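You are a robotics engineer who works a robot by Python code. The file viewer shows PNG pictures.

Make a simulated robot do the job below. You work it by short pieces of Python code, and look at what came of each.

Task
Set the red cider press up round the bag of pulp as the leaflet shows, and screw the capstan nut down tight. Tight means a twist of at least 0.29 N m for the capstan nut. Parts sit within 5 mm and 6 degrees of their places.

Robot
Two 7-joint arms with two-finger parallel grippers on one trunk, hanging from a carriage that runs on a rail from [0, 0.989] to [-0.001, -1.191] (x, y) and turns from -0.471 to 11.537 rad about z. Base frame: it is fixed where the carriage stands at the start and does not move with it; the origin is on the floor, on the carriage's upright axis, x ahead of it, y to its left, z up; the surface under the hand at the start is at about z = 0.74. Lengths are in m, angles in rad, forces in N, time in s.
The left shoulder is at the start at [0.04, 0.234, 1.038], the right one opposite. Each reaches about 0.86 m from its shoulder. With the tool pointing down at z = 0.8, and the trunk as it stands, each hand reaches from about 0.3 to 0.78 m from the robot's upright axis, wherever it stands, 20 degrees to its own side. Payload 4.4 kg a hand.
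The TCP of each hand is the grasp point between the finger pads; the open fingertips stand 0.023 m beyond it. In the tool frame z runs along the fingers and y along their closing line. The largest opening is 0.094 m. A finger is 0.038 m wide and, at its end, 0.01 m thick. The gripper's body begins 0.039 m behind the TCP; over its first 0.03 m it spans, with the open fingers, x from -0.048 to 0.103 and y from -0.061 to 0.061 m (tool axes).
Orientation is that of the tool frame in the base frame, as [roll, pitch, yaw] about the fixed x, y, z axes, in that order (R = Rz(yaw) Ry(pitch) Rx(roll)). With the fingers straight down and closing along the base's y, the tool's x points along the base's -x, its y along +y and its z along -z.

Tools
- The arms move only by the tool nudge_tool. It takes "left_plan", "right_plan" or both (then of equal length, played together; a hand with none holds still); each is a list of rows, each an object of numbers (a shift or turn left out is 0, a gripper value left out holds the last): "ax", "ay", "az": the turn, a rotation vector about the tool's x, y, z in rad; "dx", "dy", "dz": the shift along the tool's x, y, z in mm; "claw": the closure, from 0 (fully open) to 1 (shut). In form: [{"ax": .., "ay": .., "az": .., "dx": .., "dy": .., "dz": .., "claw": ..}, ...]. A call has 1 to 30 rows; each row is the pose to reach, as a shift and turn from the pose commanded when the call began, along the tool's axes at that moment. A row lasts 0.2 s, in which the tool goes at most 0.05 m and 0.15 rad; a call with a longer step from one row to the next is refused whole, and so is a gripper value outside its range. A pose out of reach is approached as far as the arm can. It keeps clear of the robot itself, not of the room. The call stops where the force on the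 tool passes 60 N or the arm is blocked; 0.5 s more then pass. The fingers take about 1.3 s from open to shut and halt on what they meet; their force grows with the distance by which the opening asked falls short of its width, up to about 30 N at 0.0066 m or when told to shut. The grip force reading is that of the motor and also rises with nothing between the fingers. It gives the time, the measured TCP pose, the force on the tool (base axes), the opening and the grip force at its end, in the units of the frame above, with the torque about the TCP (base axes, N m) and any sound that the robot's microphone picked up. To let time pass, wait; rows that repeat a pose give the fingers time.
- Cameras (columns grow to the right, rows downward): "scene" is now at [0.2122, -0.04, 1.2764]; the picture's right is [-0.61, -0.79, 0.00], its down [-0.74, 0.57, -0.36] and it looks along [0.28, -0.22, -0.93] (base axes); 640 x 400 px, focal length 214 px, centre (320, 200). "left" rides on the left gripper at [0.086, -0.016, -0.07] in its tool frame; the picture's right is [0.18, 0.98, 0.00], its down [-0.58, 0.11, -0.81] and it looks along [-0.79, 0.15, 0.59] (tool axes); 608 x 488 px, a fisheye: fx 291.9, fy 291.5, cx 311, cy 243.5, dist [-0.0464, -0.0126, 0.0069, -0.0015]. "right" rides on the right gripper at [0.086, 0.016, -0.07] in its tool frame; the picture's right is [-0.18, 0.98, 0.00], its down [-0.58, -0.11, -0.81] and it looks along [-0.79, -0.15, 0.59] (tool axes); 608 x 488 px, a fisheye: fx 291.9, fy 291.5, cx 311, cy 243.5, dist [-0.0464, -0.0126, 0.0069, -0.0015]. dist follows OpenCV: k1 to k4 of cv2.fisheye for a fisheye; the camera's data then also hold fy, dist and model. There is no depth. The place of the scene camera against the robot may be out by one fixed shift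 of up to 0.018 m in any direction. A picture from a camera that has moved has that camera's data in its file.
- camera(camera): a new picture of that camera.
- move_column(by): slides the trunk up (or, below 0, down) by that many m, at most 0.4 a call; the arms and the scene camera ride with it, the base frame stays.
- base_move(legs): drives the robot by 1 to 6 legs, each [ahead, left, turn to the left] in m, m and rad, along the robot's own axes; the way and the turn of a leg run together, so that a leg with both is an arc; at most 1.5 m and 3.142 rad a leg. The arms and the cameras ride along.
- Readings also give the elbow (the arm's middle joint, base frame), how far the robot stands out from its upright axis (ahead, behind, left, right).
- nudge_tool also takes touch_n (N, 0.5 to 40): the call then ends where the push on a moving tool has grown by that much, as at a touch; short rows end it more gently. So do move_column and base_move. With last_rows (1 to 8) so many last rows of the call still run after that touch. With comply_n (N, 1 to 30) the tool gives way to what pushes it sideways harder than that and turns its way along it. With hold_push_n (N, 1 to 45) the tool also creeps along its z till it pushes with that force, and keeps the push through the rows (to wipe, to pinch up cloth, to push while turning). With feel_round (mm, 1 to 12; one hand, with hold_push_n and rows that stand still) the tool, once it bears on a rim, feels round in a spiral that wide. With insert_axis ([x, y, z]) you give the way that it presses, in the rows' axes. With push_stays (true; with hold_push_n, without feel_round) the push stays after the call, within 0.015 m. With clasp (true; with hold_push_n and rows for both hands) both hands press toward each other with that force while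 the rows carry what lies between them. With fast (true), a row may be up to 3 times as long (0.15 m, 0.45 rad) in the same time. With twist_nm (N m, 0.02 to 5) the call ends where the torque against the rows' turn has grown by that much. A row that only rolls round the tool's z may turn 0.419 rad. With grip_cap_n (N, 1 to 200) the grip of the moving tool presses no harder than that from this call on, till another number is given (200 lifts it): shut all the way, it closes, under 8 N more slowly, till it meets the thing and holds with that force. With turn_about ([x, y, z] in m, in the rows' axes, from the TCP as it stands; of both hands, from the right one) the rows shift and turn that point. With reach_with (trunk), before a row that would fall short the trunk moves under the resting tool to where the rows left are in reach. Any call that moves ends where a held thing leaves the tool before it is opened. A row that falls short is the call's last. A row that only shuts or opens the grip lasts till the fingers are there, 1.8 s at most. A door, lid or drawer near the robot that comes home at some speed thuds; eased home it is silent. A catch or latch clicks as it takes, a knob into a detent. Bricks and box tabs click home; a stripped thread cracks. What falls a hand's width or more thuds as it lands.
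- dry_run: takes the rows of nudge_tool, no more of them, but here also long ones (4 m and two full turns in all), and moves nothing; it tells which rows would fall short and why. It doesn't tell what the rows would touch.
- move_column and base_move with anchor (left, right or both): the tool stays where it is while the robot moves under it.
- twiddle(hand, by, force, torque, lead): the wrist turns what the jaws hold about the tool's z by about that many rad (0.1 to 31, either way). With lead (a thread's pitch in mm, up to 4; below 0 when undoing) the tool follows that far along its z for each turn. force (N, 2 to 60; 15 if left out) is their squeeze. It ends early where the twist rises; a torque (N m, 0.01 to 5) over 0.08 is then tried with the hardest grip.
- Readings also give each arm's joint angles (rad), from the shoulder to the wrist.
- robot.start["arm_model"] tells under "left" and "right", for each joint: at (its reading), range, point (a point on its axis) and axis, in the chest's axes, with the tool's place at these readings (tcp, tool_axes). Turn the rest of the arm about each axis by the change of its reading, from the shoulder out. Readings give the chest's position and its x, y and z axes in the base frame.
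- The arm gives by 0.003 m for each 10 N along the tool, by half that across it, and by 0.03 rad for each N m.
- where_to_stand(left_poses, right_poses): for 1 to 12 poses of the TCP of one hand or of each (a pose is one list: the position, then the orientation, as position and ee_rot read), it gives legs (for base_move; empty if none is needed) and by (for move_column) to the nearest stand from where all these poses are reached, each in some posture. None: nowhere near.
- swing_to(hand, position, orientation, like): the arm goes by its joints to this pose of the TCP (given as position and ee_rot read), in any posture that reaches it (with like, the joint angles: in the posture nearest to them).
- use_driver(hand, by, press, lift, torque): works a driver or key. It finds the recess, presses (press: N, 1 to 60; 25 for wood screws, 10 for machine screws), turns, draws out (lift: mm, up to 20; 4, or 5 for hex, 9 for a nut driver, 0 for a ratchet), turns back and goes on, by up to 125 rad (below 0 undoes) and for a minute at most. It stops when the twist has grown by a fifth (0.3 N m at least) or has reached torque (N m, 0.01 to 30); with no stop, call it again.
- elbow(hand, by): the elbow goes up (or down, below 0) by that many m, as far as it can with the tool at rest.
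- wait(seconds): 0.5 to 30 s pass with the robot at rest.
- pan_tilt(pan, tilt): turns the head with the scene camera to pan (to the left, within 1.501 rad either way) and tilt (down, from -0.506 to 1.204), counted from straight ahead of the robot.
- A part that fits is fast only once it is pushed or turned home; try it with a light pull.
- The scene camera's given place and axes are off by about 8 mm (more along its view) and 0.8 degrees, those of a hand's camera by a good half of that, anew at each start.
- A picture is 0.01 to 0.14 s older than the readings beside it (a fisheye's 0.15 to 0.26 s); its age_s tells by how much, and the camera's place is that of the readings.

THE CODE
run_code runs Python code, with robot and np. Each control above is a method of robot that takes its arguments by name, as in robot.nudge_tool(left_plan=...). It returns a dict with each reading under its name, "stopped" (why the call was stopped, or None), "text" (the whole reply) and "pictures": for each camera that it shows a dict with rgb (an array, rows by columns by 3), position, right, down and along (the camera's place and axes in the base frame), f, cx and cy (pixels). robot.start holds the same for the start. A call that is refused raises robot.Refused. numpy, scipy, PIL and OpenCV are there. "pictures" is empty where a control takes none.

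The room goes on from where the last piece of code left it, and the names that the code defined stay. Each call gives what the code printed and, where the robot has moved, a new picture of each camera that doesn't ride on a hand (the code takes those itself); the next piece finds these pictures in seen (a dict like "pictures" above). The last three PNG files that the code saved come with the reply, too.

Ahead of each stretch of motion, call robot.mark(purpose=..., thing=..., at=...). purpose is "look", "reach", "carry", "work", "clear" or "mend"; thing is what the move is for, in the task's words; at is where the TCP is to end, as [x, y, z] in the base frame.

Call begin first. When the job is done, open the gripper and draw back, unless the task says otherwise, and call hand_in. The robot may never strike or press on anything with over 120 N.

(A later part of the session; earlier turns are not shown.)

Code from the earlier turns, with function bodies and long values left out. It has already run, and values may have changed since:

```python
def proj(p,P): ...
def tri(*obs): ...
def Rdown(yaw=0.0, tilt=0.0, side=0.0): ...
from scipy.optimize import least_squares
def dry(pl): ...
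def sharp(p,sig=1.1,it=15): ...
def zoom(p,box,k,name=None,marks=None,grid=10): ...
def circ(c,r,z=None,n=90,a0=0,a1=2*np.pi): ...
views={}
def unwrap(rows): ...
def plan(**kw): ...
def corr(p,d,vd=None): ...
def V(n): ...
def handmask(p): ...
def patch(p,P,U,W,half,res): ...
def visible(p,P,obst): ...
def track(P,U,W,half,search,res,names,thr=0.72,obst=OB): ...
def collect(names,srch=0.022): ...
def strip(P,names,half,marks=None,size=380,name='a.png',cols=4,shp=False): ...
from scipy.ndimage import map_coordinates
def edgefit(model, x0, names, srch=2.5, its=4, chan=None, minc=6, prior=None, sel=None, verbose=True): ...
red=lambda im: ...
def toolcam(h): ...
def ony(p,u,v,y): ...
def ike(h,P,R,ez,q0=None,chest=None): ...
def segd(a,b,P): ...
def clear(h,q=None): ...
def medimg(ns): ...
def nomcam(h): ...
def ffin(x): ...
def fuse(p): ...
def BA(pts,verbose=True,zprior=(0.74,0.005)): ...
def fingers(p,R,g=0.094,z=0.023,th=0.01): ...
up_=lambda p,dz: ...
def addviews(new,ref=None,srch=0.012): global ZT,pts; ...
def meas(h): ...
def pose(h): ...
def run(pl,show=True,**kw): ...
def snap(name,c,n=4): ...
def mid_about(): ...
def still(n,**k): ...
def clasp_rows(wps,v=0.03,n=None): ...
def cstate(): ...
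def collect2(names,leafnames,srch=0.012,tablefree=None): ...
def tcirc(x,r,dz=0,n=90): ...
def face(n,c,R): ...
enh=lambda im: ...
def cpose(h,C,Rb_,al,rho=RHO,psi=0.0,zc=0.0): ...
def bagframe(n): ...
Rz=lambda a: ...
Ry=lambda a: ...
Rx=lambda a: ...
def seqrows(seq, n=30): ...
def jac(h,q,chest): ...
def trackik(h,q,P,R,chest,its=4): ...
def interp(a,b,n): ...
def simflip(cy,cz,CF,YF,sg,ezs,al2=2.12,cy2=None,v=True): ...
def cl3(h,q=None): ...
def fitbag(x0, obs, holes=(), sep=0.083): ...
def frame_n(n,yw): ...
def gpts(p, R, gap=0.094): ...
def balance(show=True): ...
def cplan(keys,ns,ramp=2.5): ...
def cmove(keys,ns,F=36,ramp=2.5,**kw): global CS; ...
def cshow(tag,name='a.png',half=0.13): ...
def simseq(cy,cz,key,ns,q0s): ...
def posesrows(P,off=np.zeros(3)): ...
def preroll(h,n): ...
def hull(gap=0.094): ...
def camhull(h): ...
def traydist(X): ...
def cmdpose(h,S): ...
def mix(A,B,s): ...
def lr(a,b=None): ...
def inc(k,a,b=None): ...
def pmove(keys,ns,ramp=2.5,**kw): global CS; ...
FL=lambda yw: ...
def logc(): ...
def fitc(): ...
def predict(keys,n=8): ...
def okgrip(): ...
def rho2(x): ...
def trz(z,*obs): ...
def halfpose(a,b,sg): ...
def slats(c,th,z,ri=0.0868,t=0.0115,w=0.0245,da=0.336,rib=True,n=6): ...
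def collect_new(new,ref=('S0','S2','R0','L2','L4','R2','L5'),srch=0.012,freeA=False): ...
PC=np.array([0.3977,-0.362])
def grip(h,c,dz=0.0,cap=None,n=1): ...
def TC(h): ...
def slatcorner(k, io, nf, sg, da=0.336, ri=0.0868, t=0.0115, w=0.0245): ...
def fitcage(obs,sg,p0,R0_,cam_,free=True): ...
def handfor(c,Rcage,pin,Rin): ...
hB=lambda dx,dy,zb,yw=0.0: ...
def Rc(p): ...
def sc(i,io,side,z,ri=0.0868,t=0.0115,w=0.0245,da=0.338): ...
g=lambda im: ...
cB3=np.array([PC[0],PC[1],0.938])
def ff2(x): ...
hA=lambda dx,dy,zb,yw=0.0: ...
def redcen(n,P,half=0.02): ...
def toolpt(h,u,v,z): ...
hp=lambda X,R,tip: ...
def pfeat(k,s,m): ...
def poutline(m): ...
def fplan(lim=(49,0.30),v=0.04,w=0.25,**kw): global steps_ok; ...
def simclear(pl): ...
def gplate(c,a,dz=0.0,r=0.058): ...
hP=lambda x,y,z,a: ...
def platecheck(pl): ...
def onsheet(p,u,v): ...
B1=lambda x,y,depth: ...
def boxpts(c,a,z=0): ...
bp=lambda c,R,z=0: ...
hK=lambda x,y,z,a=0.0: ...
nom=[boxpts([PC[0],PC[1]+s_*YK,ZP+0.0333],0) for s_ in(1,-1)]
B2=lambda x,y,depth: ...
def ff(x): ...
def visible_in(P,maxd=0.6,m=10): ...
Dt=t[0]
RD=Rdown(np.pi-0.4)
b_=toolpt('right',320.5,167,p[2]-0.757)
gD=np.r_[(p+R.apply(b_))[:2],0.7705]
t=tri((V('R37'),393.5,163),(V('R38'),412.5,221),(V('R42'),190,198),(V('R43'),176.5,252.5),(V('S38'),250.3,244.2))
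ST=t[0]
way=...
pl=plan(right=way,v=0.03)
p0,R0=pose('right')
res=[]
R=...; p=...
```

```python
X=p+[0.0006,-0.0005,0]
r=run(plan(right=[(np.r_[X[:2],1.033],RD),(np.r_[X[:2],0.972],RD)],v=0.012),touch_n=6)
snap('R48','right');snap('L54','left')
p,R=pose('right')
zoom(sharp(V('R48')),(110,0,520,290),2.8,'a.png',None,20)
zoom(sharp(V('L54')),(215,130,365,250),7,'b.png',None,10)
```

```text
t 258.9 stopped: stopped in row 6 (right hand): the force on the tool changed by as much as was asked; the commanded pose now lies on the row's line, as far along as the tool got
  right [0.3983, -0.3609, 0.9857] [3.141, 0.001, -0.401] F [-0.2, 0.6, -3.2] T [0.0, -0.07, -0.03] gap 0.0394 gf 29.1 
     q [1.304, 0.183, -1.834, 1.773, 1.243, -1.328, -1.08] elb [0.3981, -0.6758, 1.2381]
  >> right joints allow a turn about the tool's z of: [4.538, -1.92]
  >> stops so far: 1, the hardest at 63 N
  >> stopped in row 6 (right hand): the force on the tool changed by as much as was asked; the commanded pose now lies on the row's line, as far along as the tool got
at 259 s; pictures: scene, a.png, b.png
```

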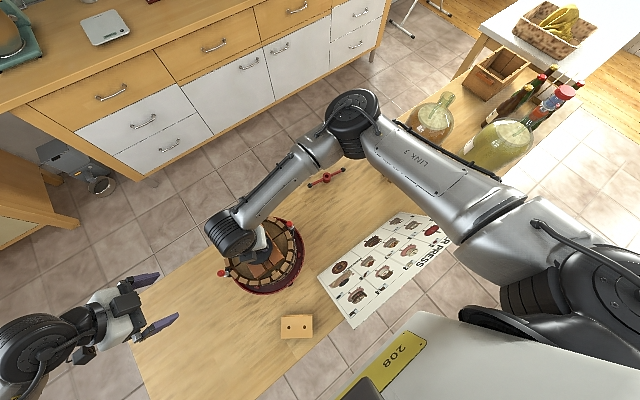

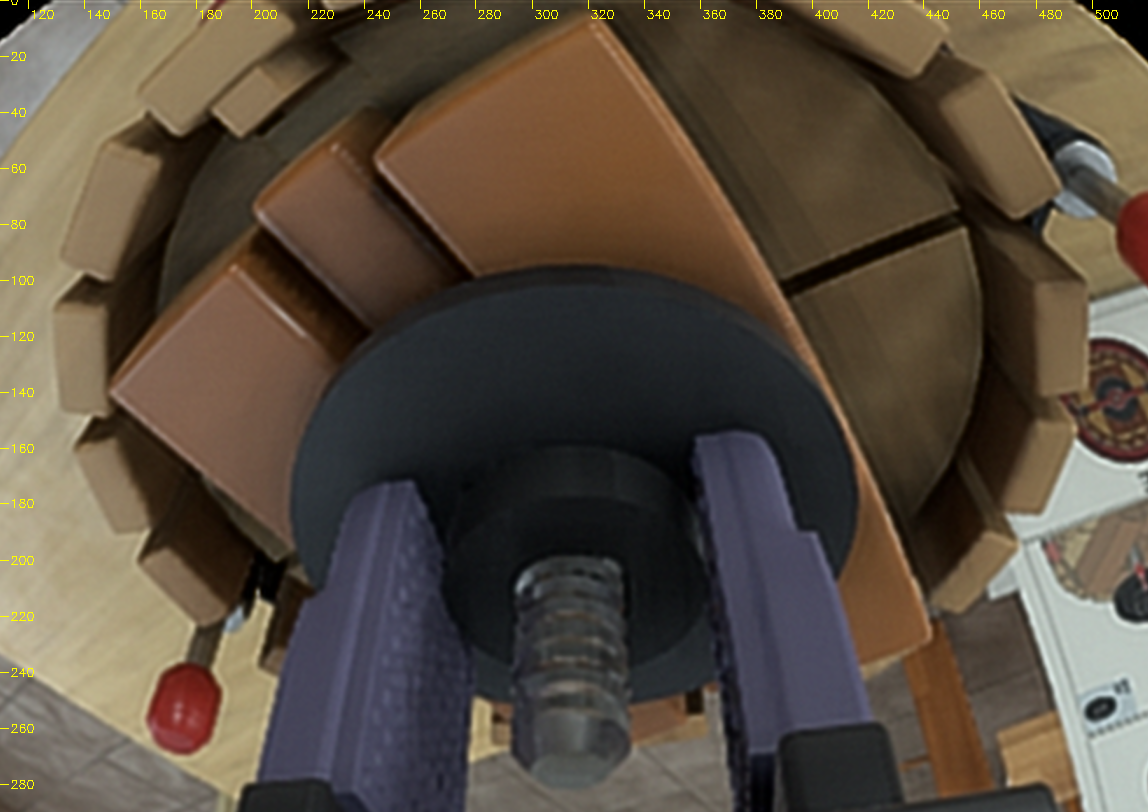

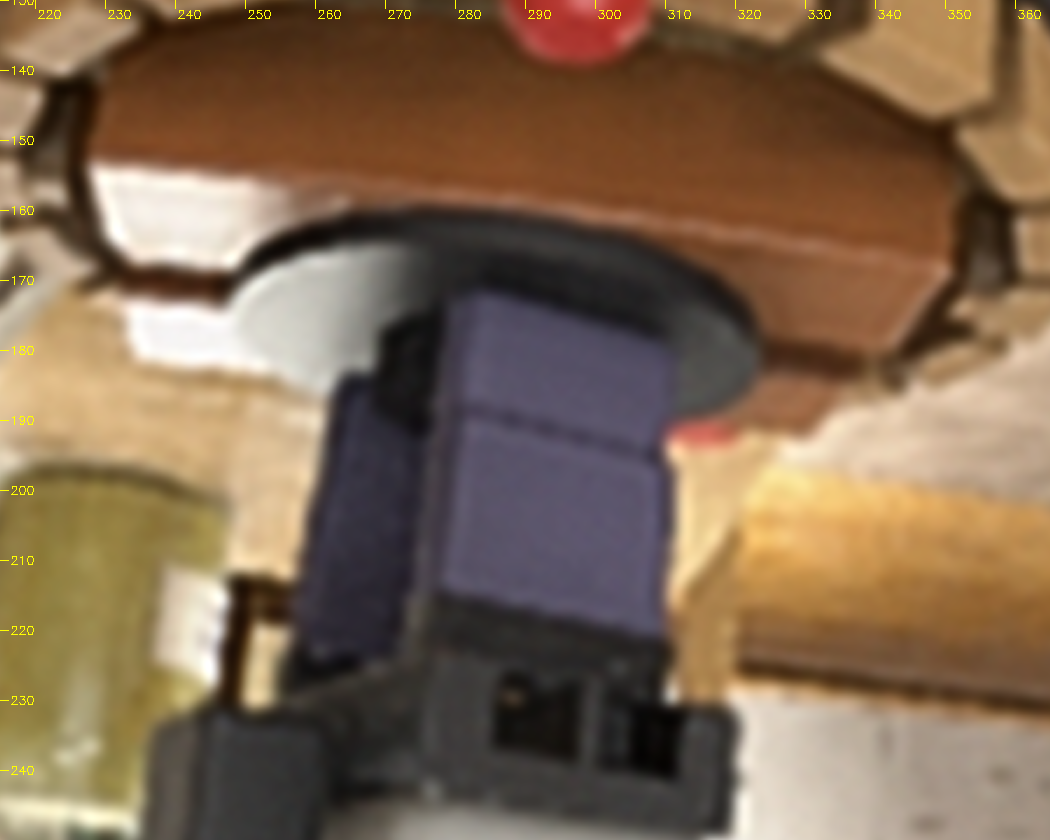

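```python
Nt=tri((V('R2'),211.5,114.3),(V('R4'),130.7,97.5),(V('L38'),79,140),(V('S30'),326.4,175.3));print(Nt)
Ba=tri((V('R2'),259.5,134),(V('R4'),166.5,141.5),(V('L38'),118,139),(V('S30'),309.3,184.7));Bb=tri((V('R2'),164,85.5),(V('R4'),104,37.5),(V('L38'),52.5,133.5),(V('S30'),342.8,168.7));print(Ba,Bb)
Nt=Nt[0];Ba=Ba[0];Bb=Bb[0];print((Ba+Bb)/2,np.linalg.norm(Ba-Bb),np.arctan2(*(Ba-Bb)[[1,0]]))
mk=[circ(Nt,0.008,n=20),circ(Nt,0.017,n=36),circ(Nt,0.017,0.742,n=36),np.array([Ba,Bb]),np.linspace(Ba,Bb,40)]
strip(Nt-[0,0,0.015],['R2','R4','R5','L38','L14','S39'],0.05,mk,size=500,name='a.png',cols=3,shp=True)
# thread pitch from the close picture
pv=V('R38');zs=np.arange(0.95,1.0,0.0001);dirv=pv['position'][:2]-ST[:2];dirv/=np.linalg.norm(dirv)
P_=np.c_[np.tile(ST[:2]+0.0075*dirv,(len(zs),1)),zs];uv=proj(pv,P_);g=map_coordinates(pv['rgb'].astype(float)[...,2],[uv[:,1],uv[:,0]],order=1)
from scipy.signal import find_peaks
k_=find_peaks(-g,prominence=8)[0];print(zs[k_].round(4),np.diff(zs[k_]).round(4))
zoom(sharp(pv),(325,40,455,245),4.5,'b.png',None,20)
```

```text
(array([ 0.5276, -0.7257,  0.7669]), [0.0007, 0.001, 0.0014, 0.0017])
(array([ 0.5411, -0.6462,  0.7558]), [0.0008, 0.0007, 0.0018, 0.0014]) (array([ 0.5142, -0.8054,  0.7555]), [0.001, 0.0009, 0.0015, 0.0018])
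[ 0.5276 -0.7258  0.7556] 0.16145692924120664 1.4034075553775034
[0.955  0.9583 0.9628 0.9672 0.9712 0.9751 0.9792 0.9834 0.9874 0.9914 0.9955 0.9986] [0.0033 0.0045 0.0044 0.004  0.0039 0.0041 0.0042 0.004  0.004  0.0041 0.0031]
at 259 s; pictures: a.png, b.png
```

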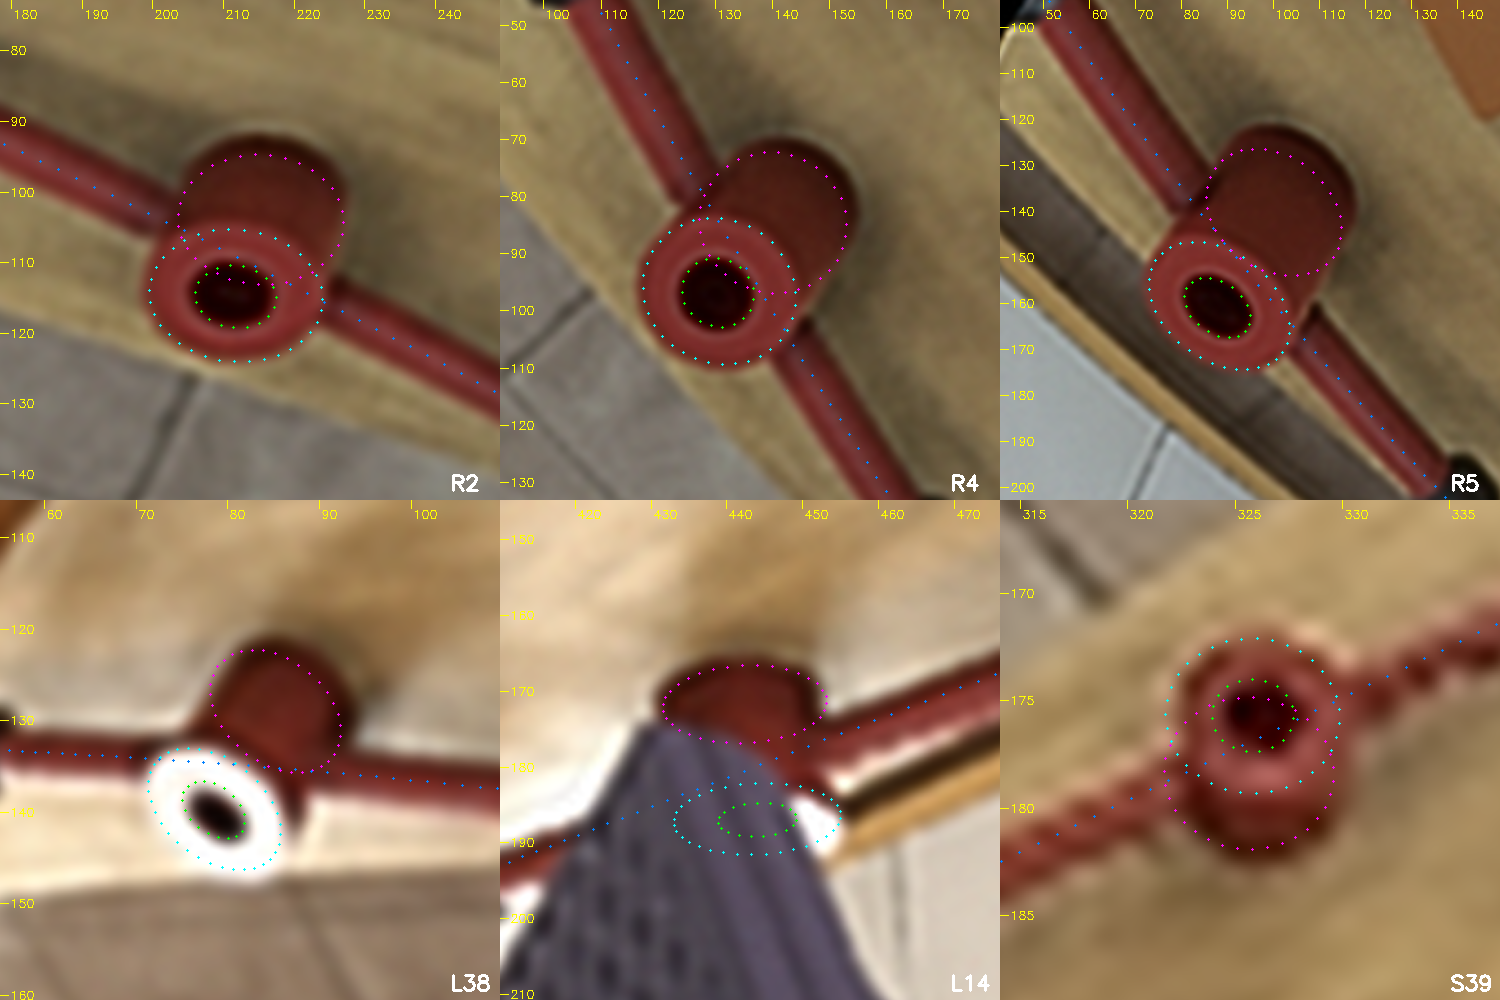

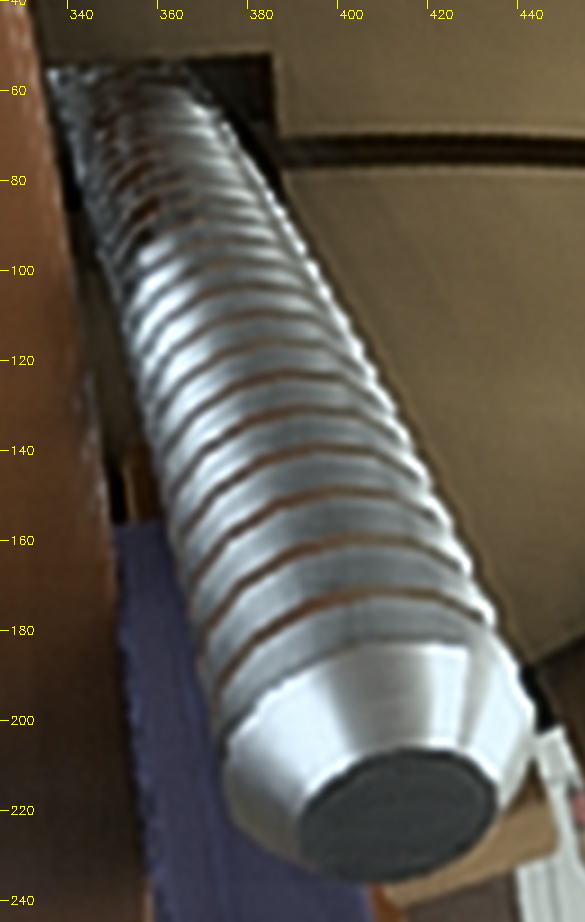

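```python
p,R=pose('right')
RN=Rdown(1.4034)
gN=np.array([Nt[0],Nt[1],0.772])
way=[(p+[0,0,0.052],R),(np.array([0.455,-0.50,1.03]),Rdown(2.3)),(np.array([0.52,-0.70,0.90]),Rdown(1.55)),(gN+[0,0,0.033],RN)]
pl=plan(right=way,v=0.035);simclear(pl)
if dry(pl):
    robot.mark(purpose='clear',thing='disc',at=list(p+[0,0,0.052]))
    grip('right',0.42)
    pl=plan(right=way,v=0.035)
    robot.mark(purpose='reach',thing='capstan nut',at=list(gN))
    r=run(pl)
    snap('R49','right');snap('S40','scene');snap('L55','left')
    mk=[circ(Nt,0.008,n=20),circ(Nt,0.0175,n=36),np.linspace(Ba,Bb,40)]
    zoom(sharp(V('R49')),(190,0,440,270),3.6,'a.png',mk,20)
    zoom(V('S40'),(210,205,310,300),9,'c.png',nom,10)
    zoom(sharp(V('L55')),(215,130,365,230),7,'b.png',[circ([ST[0],ST[1],0.953],0.0455,n=60),circ([ST[0],ST[1],0.970],0.0197,n=30)],10)
```

```text
right clear [0.163 0.263 0.331] err 0.0 q [ 1.01  0.67 -1.76  1.15  1.33 -0.92 -0.8 ] elbow [ 0.302 -0.845  1.171]
17 rows: every row is in reach
t 259.4 stopped: None
  right [0.3983, -0.3608, 0.9857] [3.141, 0.001, -0.401] F [0.1, -0.1, 0.0] T [0.05, -0.01, 0.03] gap 0.0543 gf 0.0 
     q [1.304, 0.183, -1.834, 1.773, 1.243, -1.328, -1.08] elb [0.3981, -0.6758, 1.2381]
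  >> right joints allow a turn about the tool's z of: [4.538, -1.92]
  >> stops so far: 1, the hardest at 63 N
t 263.3 stopped: None
  right [0.5286, -0.7257, 0.8017] [3.138, -0.003, -1.737] F [-0.2, 0.2, 0.1] T [-0.02, 0.02, 0.01] gap 0.0543 gf 0.1 
     q [0.991, 0.656, -1.726, 1.127, 1.326, -0.93, -0.82] elb [0.3003, -0.8401, 1.1657]
  >> right joints allow a turn about the tool's z of: [3.84, -2.094]
  >> stops so far: 1, the hardest at 63 N
at 263 s; pictures: scene, a.png, c.png, b.png
```

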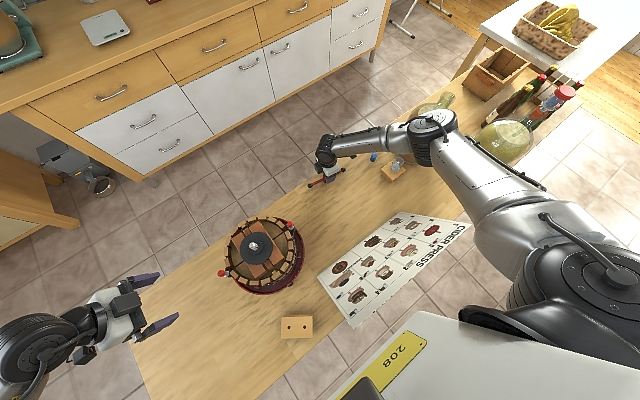

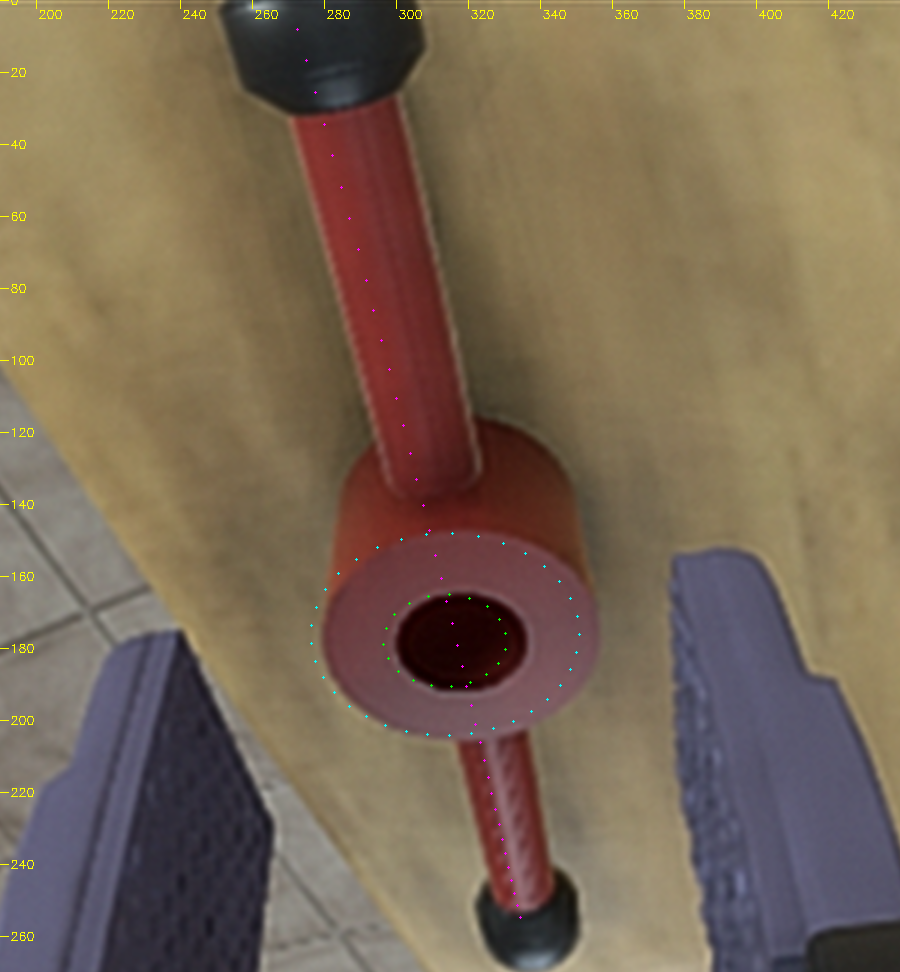

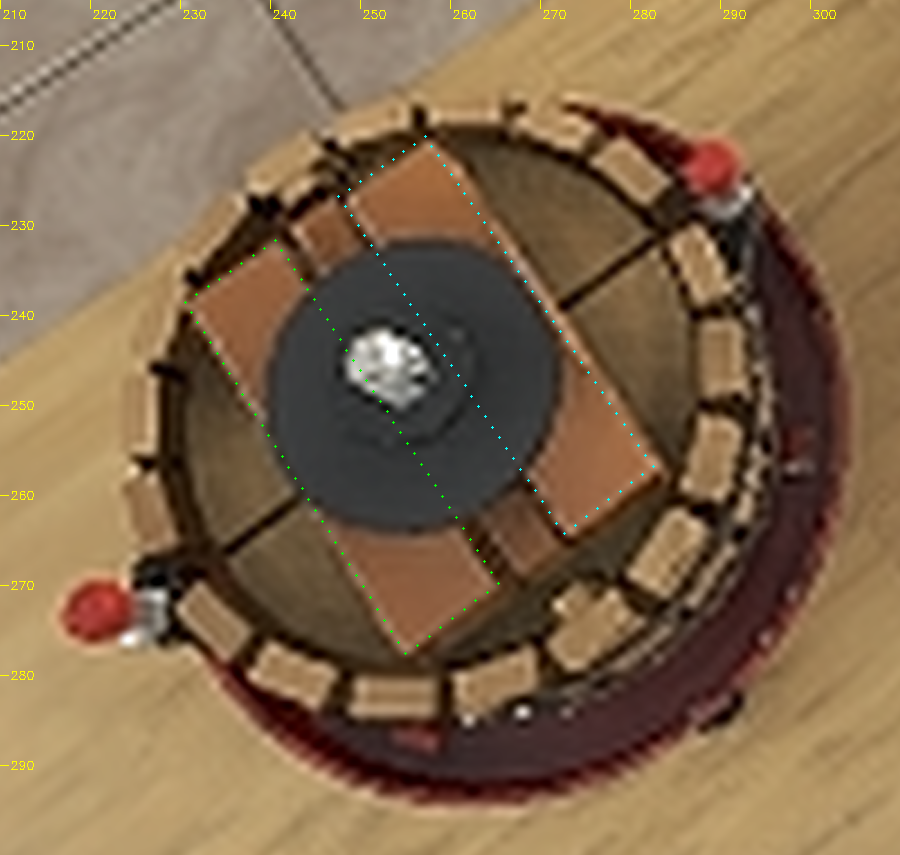

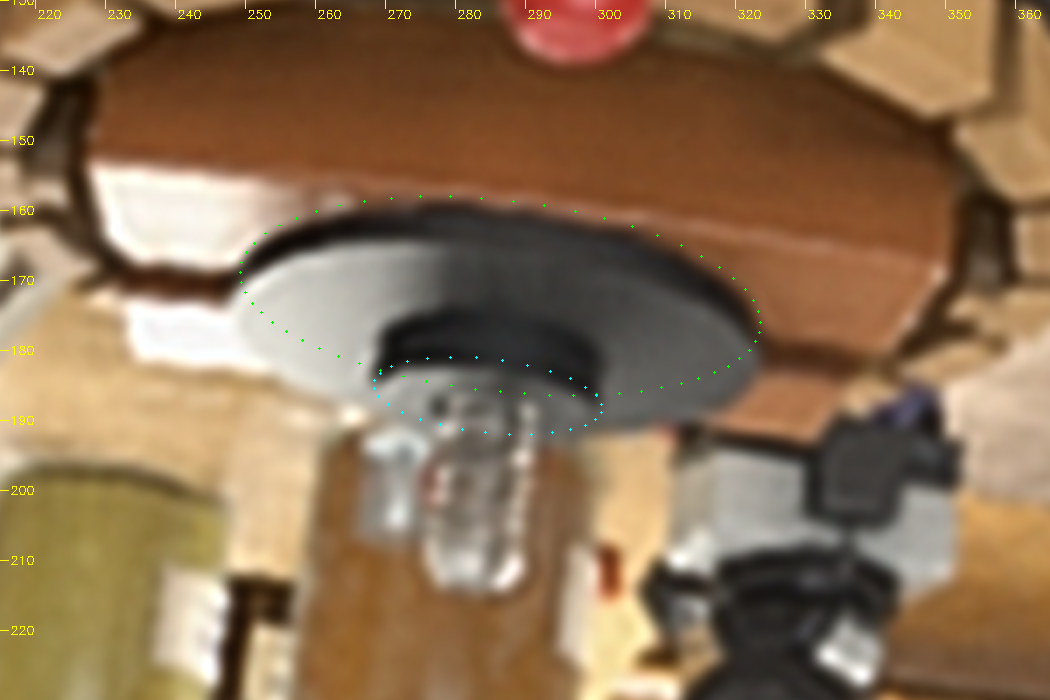

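```python
p,R=pose('right');print(p,meas('right')[0])
def fitring(pts,r0=None,z0=None):
    def f(x):
        z=x[2] if z0 is None else z0;r_=r0 if z0 is None else x[2]
        return [np.linalg.norm(toolpt('right',u,v,z)[:2]-x[:2])-r_ for u,v in pts]
    s=least_squares(f,[0,0,0.03 if z0 is None else 0.017],x_scale=0.001);return s.x.round(4),np.abs(s.fun).max().round(4)
ring=[(279.5,177),(318,147.3),(356.3,175),(318,205.5),(290,156),(345,155),(290,197),(346,195)]
print(fitring(ring,z0=p[2]-0.767))
b_=toolpt('right',318,178,p[2]-0.767);print(b_)
gN=np.r_[(p+R.apply(b_))[:2],0.772]
RN=Rdown(1.4034-0.01)
r=run(plan(right=[(gN,RN)],v=0.012),touch_n=4)
r=grip('right',1.0)
snap('R50','right')
p,R=pose('right')
zoom(sharp(V('R50')),(230,130,400,290),6,'a.png',[circ([p[0],p[1],0.767],0.008,n=24),circ([p[0],p[1],0.767],0.0178,n=40)],10)
```

```text
[ 0.5273 -0.7259  0.8038] [ 0.527  -0.726   0.8025]
(array([-0.002 ,  0.001 ,  0.0184]), np.float64(0.0004))
[-0.0017  0.0012  0.0368]
t 265.0 stopped: None
  right [0.5271, -0.7244, 0.7706] [-3.14, 0.006, -1.744] F [0.5, -1.3, 0.8] T [0.01, 0.02, 0.02] gap 0.0543 gf 0.2 
     q [0.953, 0.599, -1.747, 1.014, 1.363, -0.864, -0.862] elb [0.3023, -0.8231, 1.1485]
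  >> right joints allow a turn about the tool's z of: [4.014, -2.094]
  >> stops so far: 1, the hardest at 63 N
t 266.2 stopped: None
  right [0.5274, -0.7242, 0.7707] [3.141, 0.006, -1.749] F [1.2, 0.2, -0.2] T [0.0, 0.01, 0.01] gap 0.0357 gf 30.1 
     q [0.953, 0.599, -1.745, 1.012, 1.361, -0.866, -0.859] elb [0.3023, -0.8231, 1.1485]
  >> right joints allow a turn about the tool's z of: [4.014, -2.094]
  >> stops so far: 1, the hardest at 63 N
at 266 s; pictures: scene, a.png
```

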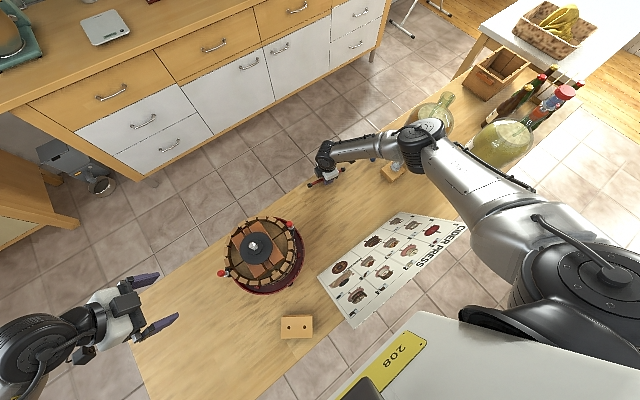

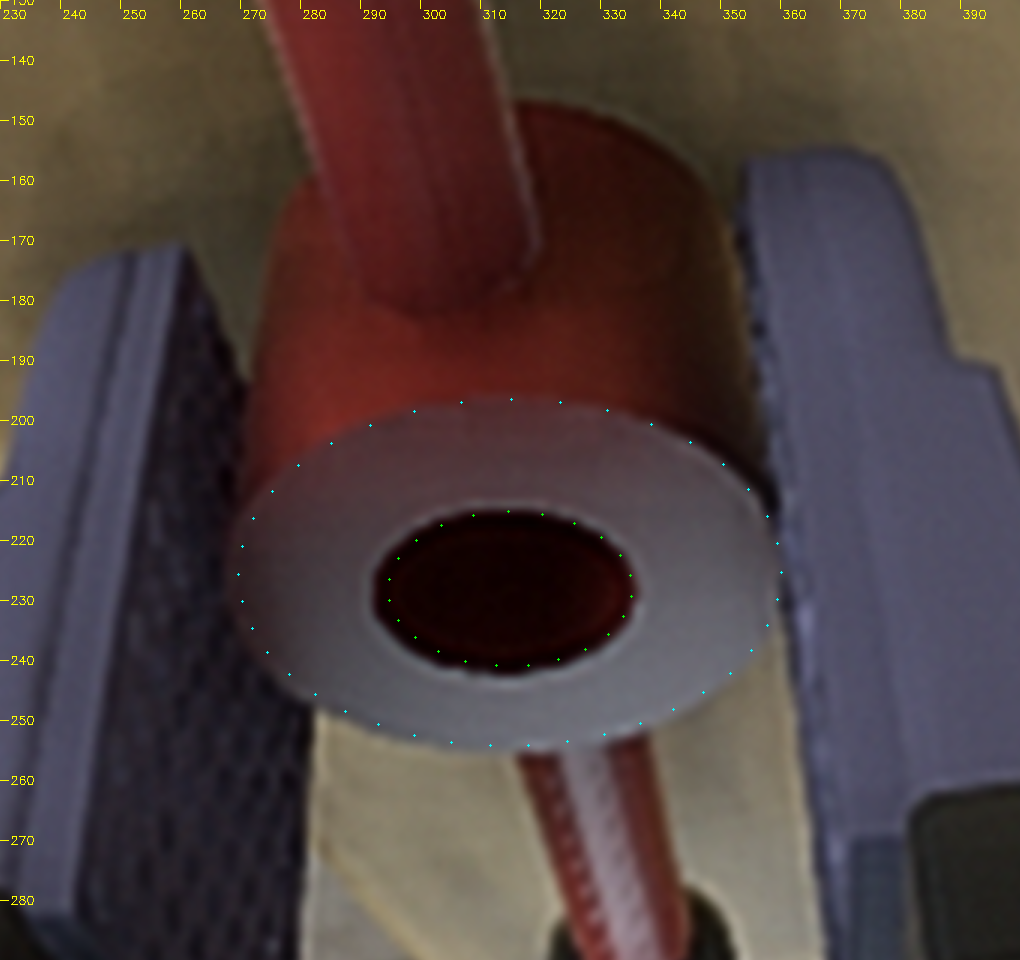

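```python
ring=[(268,226),(314,196),(360,226),(314,255.5),(281,205.5),(346,204),(283,248.5),(346,247)]
for z0 in(0.002,0.004,0.006): print(z0,fitring(ring,z0=z0))
for z in (0.028,0.031,0.034): print(z,toolpt('right',314,146.5,z))
p,R=pose('right')
RS=Rdown(4.45)
way=[(p+[0,0,0.045],Rdown(1.55)),(np.array([0.505,-0.65,0.975]),Rdown(2.5)),(np.array([0.455,-0.50,1.055]),Rdown(3.4)),(np.array([ST[0]+0.002,ST[1]-0.006,1.06]),Rdown(4.3)),(np.array([ST[0],ST[1],1.044]),RS)]
pl=plan(right=way,v=0.03);simclear(pl)
if dry(pl):
    robot.mark(purpose='carry',thing='capstan nut',at=[ST[0],ST[1],1.031])
    r=run(pl)
    snap('R51','right');snap('L56','left');snap('S41','scene')
    p,R=pose('right');print(p)
    mk=[np.vstack([slats(cB3,a_,0.938,da=0.338) for a_ in(0,np.pi)]),circ([ST[0],ST[1],0.9712],0.0197,n=30),circ(p-[0,0,0.0043],0.008,n=24),circ(ST,0.005,n=12)]
    zoom(sharp(V('R51')),(130,0,500,290),3,'a.png',mk,20)
    zoom(sharp(V('L56')),(235,175,335,265),10,'b.png',[circ(p-[0,0,0.0323],0.018,n=40),circ(ST,0.005,n=12),np.array([p-[0,0,0.0323]])],10)
    zoom(V('S41'),(205,205,305,295),9,'c.png',[circ(p-[0,0,0.0323],0.018,n=40),circ(ST,0.005,n=12)],10)
```

```text
0.002 (array([ 0.0024, -0.0002,  0.0178]), np.float64(0.0002))
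0.004 (array([-0.    , -0.0006,  0.0183]), np.float64(0.0002))
0.006 (array([-0.0024, -0.001 ,  0.0188]), np.float64(0.0002))
0.028 [0.0225 0.0038 0.028 ]
0.031 [0.0205 0.0034 0.031 ]
0.034 [0.0185 0.0031 0.034 ]
right clear [0.206 0.254 0.33 ] err 0.0 q [ 1.47  0.18 -1.86  1.85  1.38 -1.31 -2.74] elbow [ 0.41  -0.676  1.295]
24 rows: every row is in reach
t 271.4 stopped: None
  right [0.3994, -0.3588, 1.0427] [3.14, 0.003, 1.306] F [0.0, 0.0, -3.3] T [-0.03, 0.0, 0.0] gap 0.0357 gf 29.8 
     q [1.452, 0.175, -1.843, 1.838, 1.374, -1.325, -2.749] elb [0.4084, -0.6729, 1.2918]
  >> right joints allow a turn about the tool's z of: [6.109, -0.175]
  >> stops so far: 1, the hardest at 63 N
[ 0.3983 -0.3602  1.0438]
at 271 s; pictures: scene, a.png, b.png, c.png
```

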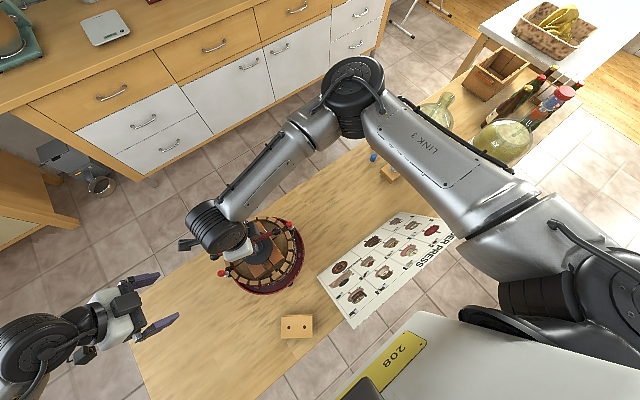

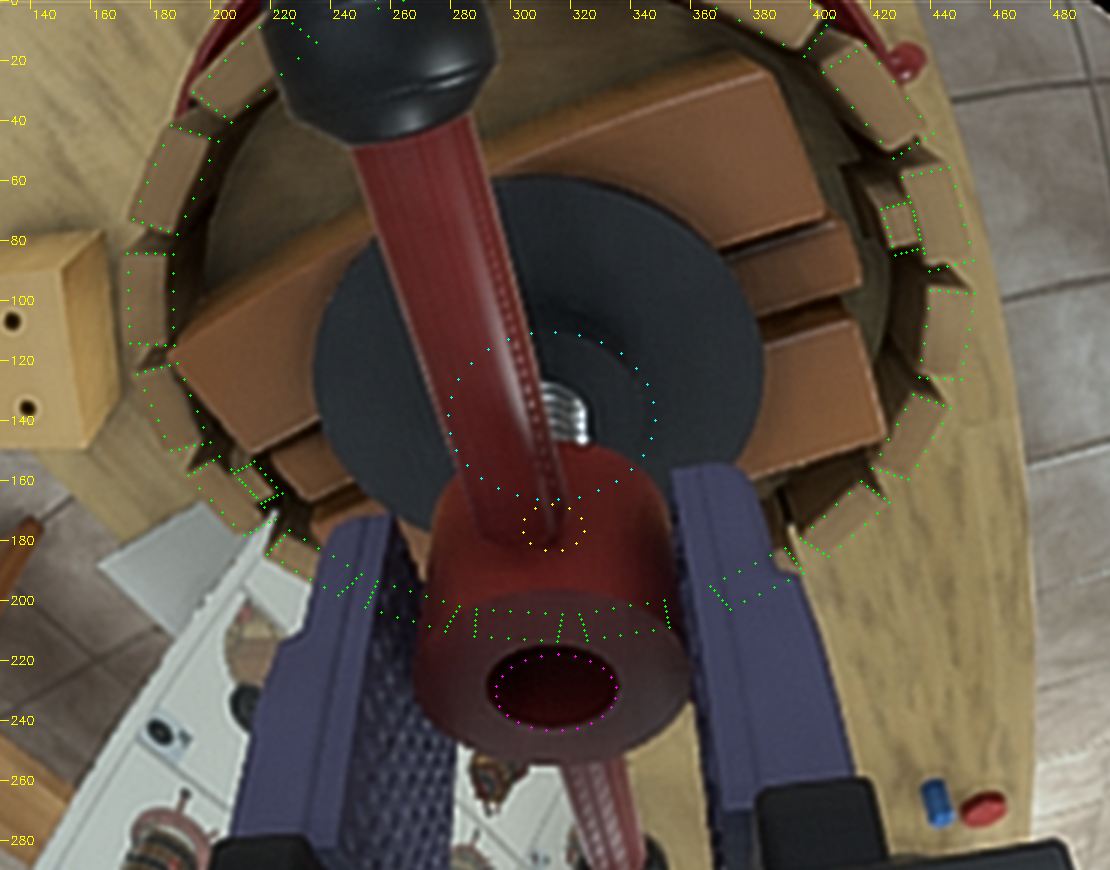

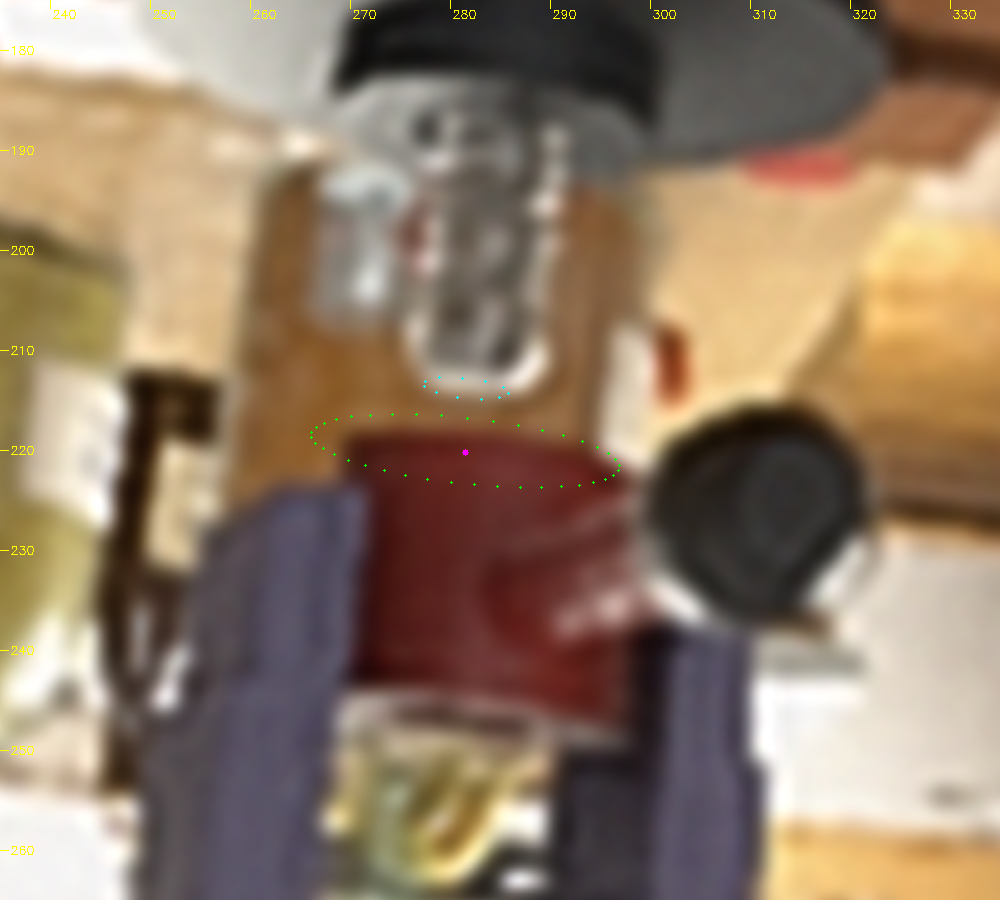

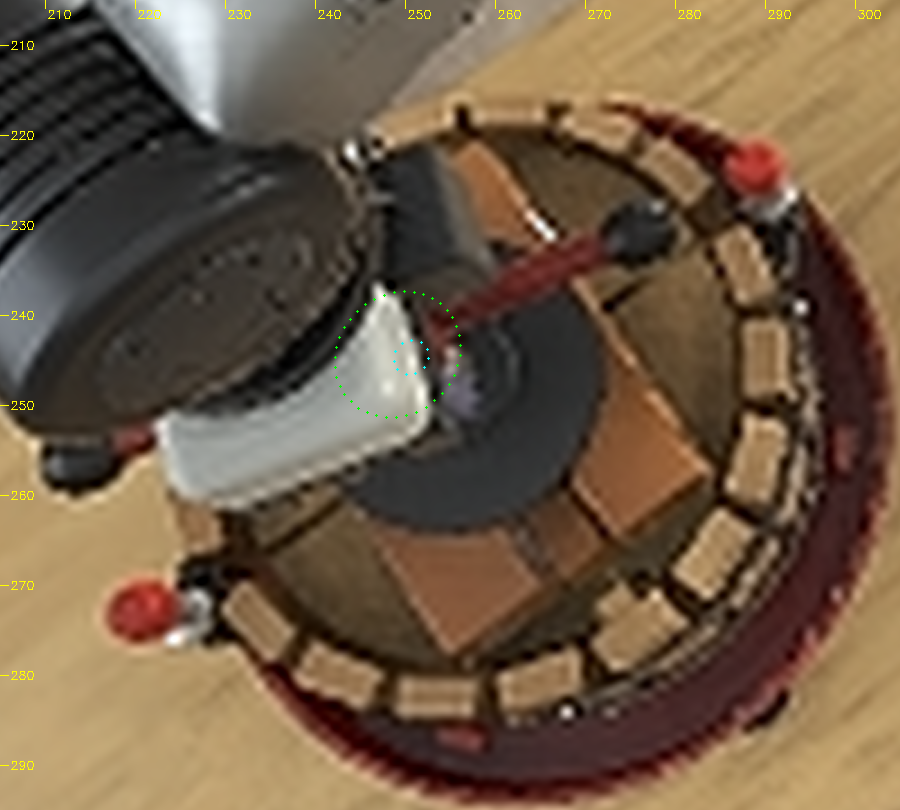

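```python
from scipy.ndimage import gaussian_filter
def reg(n,sets):
    # translation of the camera that best lays model outlines on picture edges
    pv=V(n);im=gaussian_filter(pv['rgb'].astype(float),(0.8,0.8,0));G=np.sqrt(sum(np.gradient(im[...,c],axis=a)**2 for c in range(3) for a in(0,1)))
    best=[]
    for dz in(-0.002,-0.001,0,0.001,0.002):
        for dx in np.arange(-0.004,0.0041,0.00025):
            for dy in np.arange(-0.004,0.0041,0.00025):
                uv=proj(pv,sets-[dx,dy,dz]);best.append((map_coordinates(G,[uv[:,1],uv[:,0]],order=1).mean(),dx,dy,dz))
    best.sort(reverse=True);return np.array(best[:3]).round(4)
S_=np.vstack([slats(cB3,a_,0.938,da=0.338,rib=False) for a_ in(0,np.pi)]);uv=proj(V('R51'),S_)
S_=S_[(uv[:,1]>5)&(uv[:,1]<185)&((uv[:,0]<212)|(uv[:,0]>395))]
print('cage',reg('R51',S_))
D_=circ([ST[0],ST[1],0],0.0455,0.959,n=120);uv=proj(V('R51'),D_);D_=D_[(uv[:,1]<160)&(uv[:,1]>75)&((uv[:,0]<250)|(uv[:,0]>340))]
print('disc',reg('R51',D_))
print('camera pos vs tcp',V('R51')['position']-views['R51']['R'].apply(TC('right')['position']),meas('right')[0],pose('right')[0])
zoom(sharp(V('R51')),(225,45,395,185),6,'a.png',[circ([ST[0],ST[1],0.959],0.0455,n=80),circ([ST[0],ST[1],0.9712],0.0197,n=30),np.vstack([circ([ST[0],ST[1],z_],0.008,n=16) for z_ in(0.972,0.98)])],10)
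for n in('R47',):
    S2=np.vstack([slats(cB3,a_,0.938,da=0.338,rib=False) for a_ in(0,np.pi)]);uv=proj(V(n),S2);S2=S2[(uv[:,1]>5)&(uv[:,1]<165)&((uv[:,0]<212)|(uv[:,0]>415))]
    print(n,reg(n,S2),V(n)['position']-views[n]['R'].apply(TC('right')['position']))
```

```text
cage [[18.2136  0.0008 -0.0017 -0.001 ]
 [18.0701  0.001  -0.0017 -0.001 ]
 [18.0537  0.0008 -0.0015 -0.001 ]]
disc [[10.8223  0.0018 -0.0022 -0.002 ]
 [10.7843  0.0018 -0.002  -0.002 ]
 [10.7539  0.0015 -0.0027 -0.002 ]]
camera pos vs tcp [ 0.399  -0.3588  1.0437] [ 0.399  -0.3588  1.0437] [ 0.3983 -0.3602  1.0438]
R47 [[23.1869  0.001   0.0003  0.002 ]
 [23.1486  0.0008  0.0003  0.002 ]
 [23.1111  0.001   0.0005  0.002 ]] [ 0.3966 -0.3611  1.0431]
at 271 s; pictures: a.png
```

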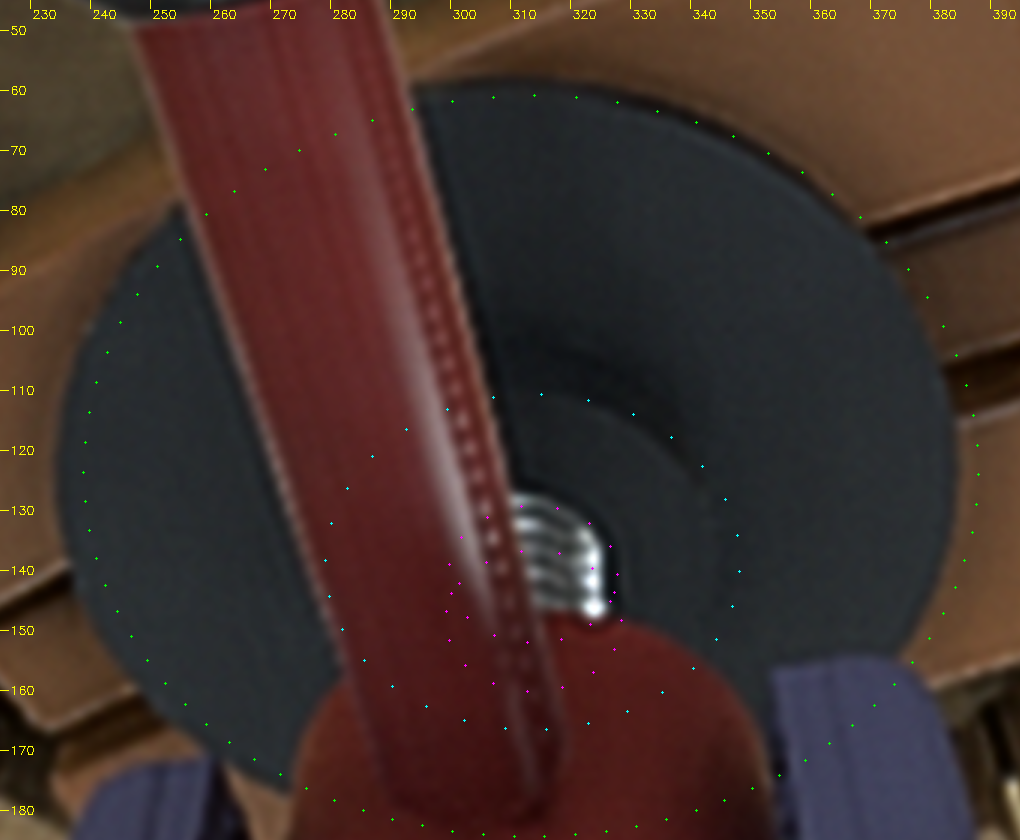

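```python
p,R=pose('right')
X=p+[-0.002,-0.001,0]
r=run(plan(right=[(np.r_[X[:2],1.039],RS),(np.r_[X[:2],1.018],RS)],v=0.005),touch_n=5)
snap('R52','right');snap('L57','left')
p,R=pose('right');print(p)
zoom(sharp(V('R52')),(200,60,430,290),4,'a.png',None,20)
zoom(sharp(V('L57')),(235,165,335,255),10,'b.png',[circ(p-[0,0,0.0323],0.018,n=40),circ(ST,0.005,n=12)],10)
```

```text
t 273.1 stopped: stopped in row 6 (right hand): the force on the tool changed by as much as was asked; the commanded pose now lies on the row's line, as far along as the tool got
  right [0.397, -0.3603, 1.0297] [3.141, 0.004, 1.305] F [-0.3, 0.1, -3.5] T [0.0, -0.01, 0.03] gap 0.0357 gf 30.0 
     q [1.445, 0.173, -1.871, 1.833, 1.36, -1.3, -2.742] elb [0.4102, -0.6733, 1.2878]
  >> right joints allow a turn about the tool's z of: [6.109, -0.175]
  >> stops so far: 1, the hardest at 63 N
  >> stopped in row 6 (right hand): the force on the tool changed by as much as was asked; the commanded pose now lies on the row's line, as far along as the tool got
[ 0.3966 -0.361   1.0298]
at 273 s; pictures: scene, a.png, b.png
```

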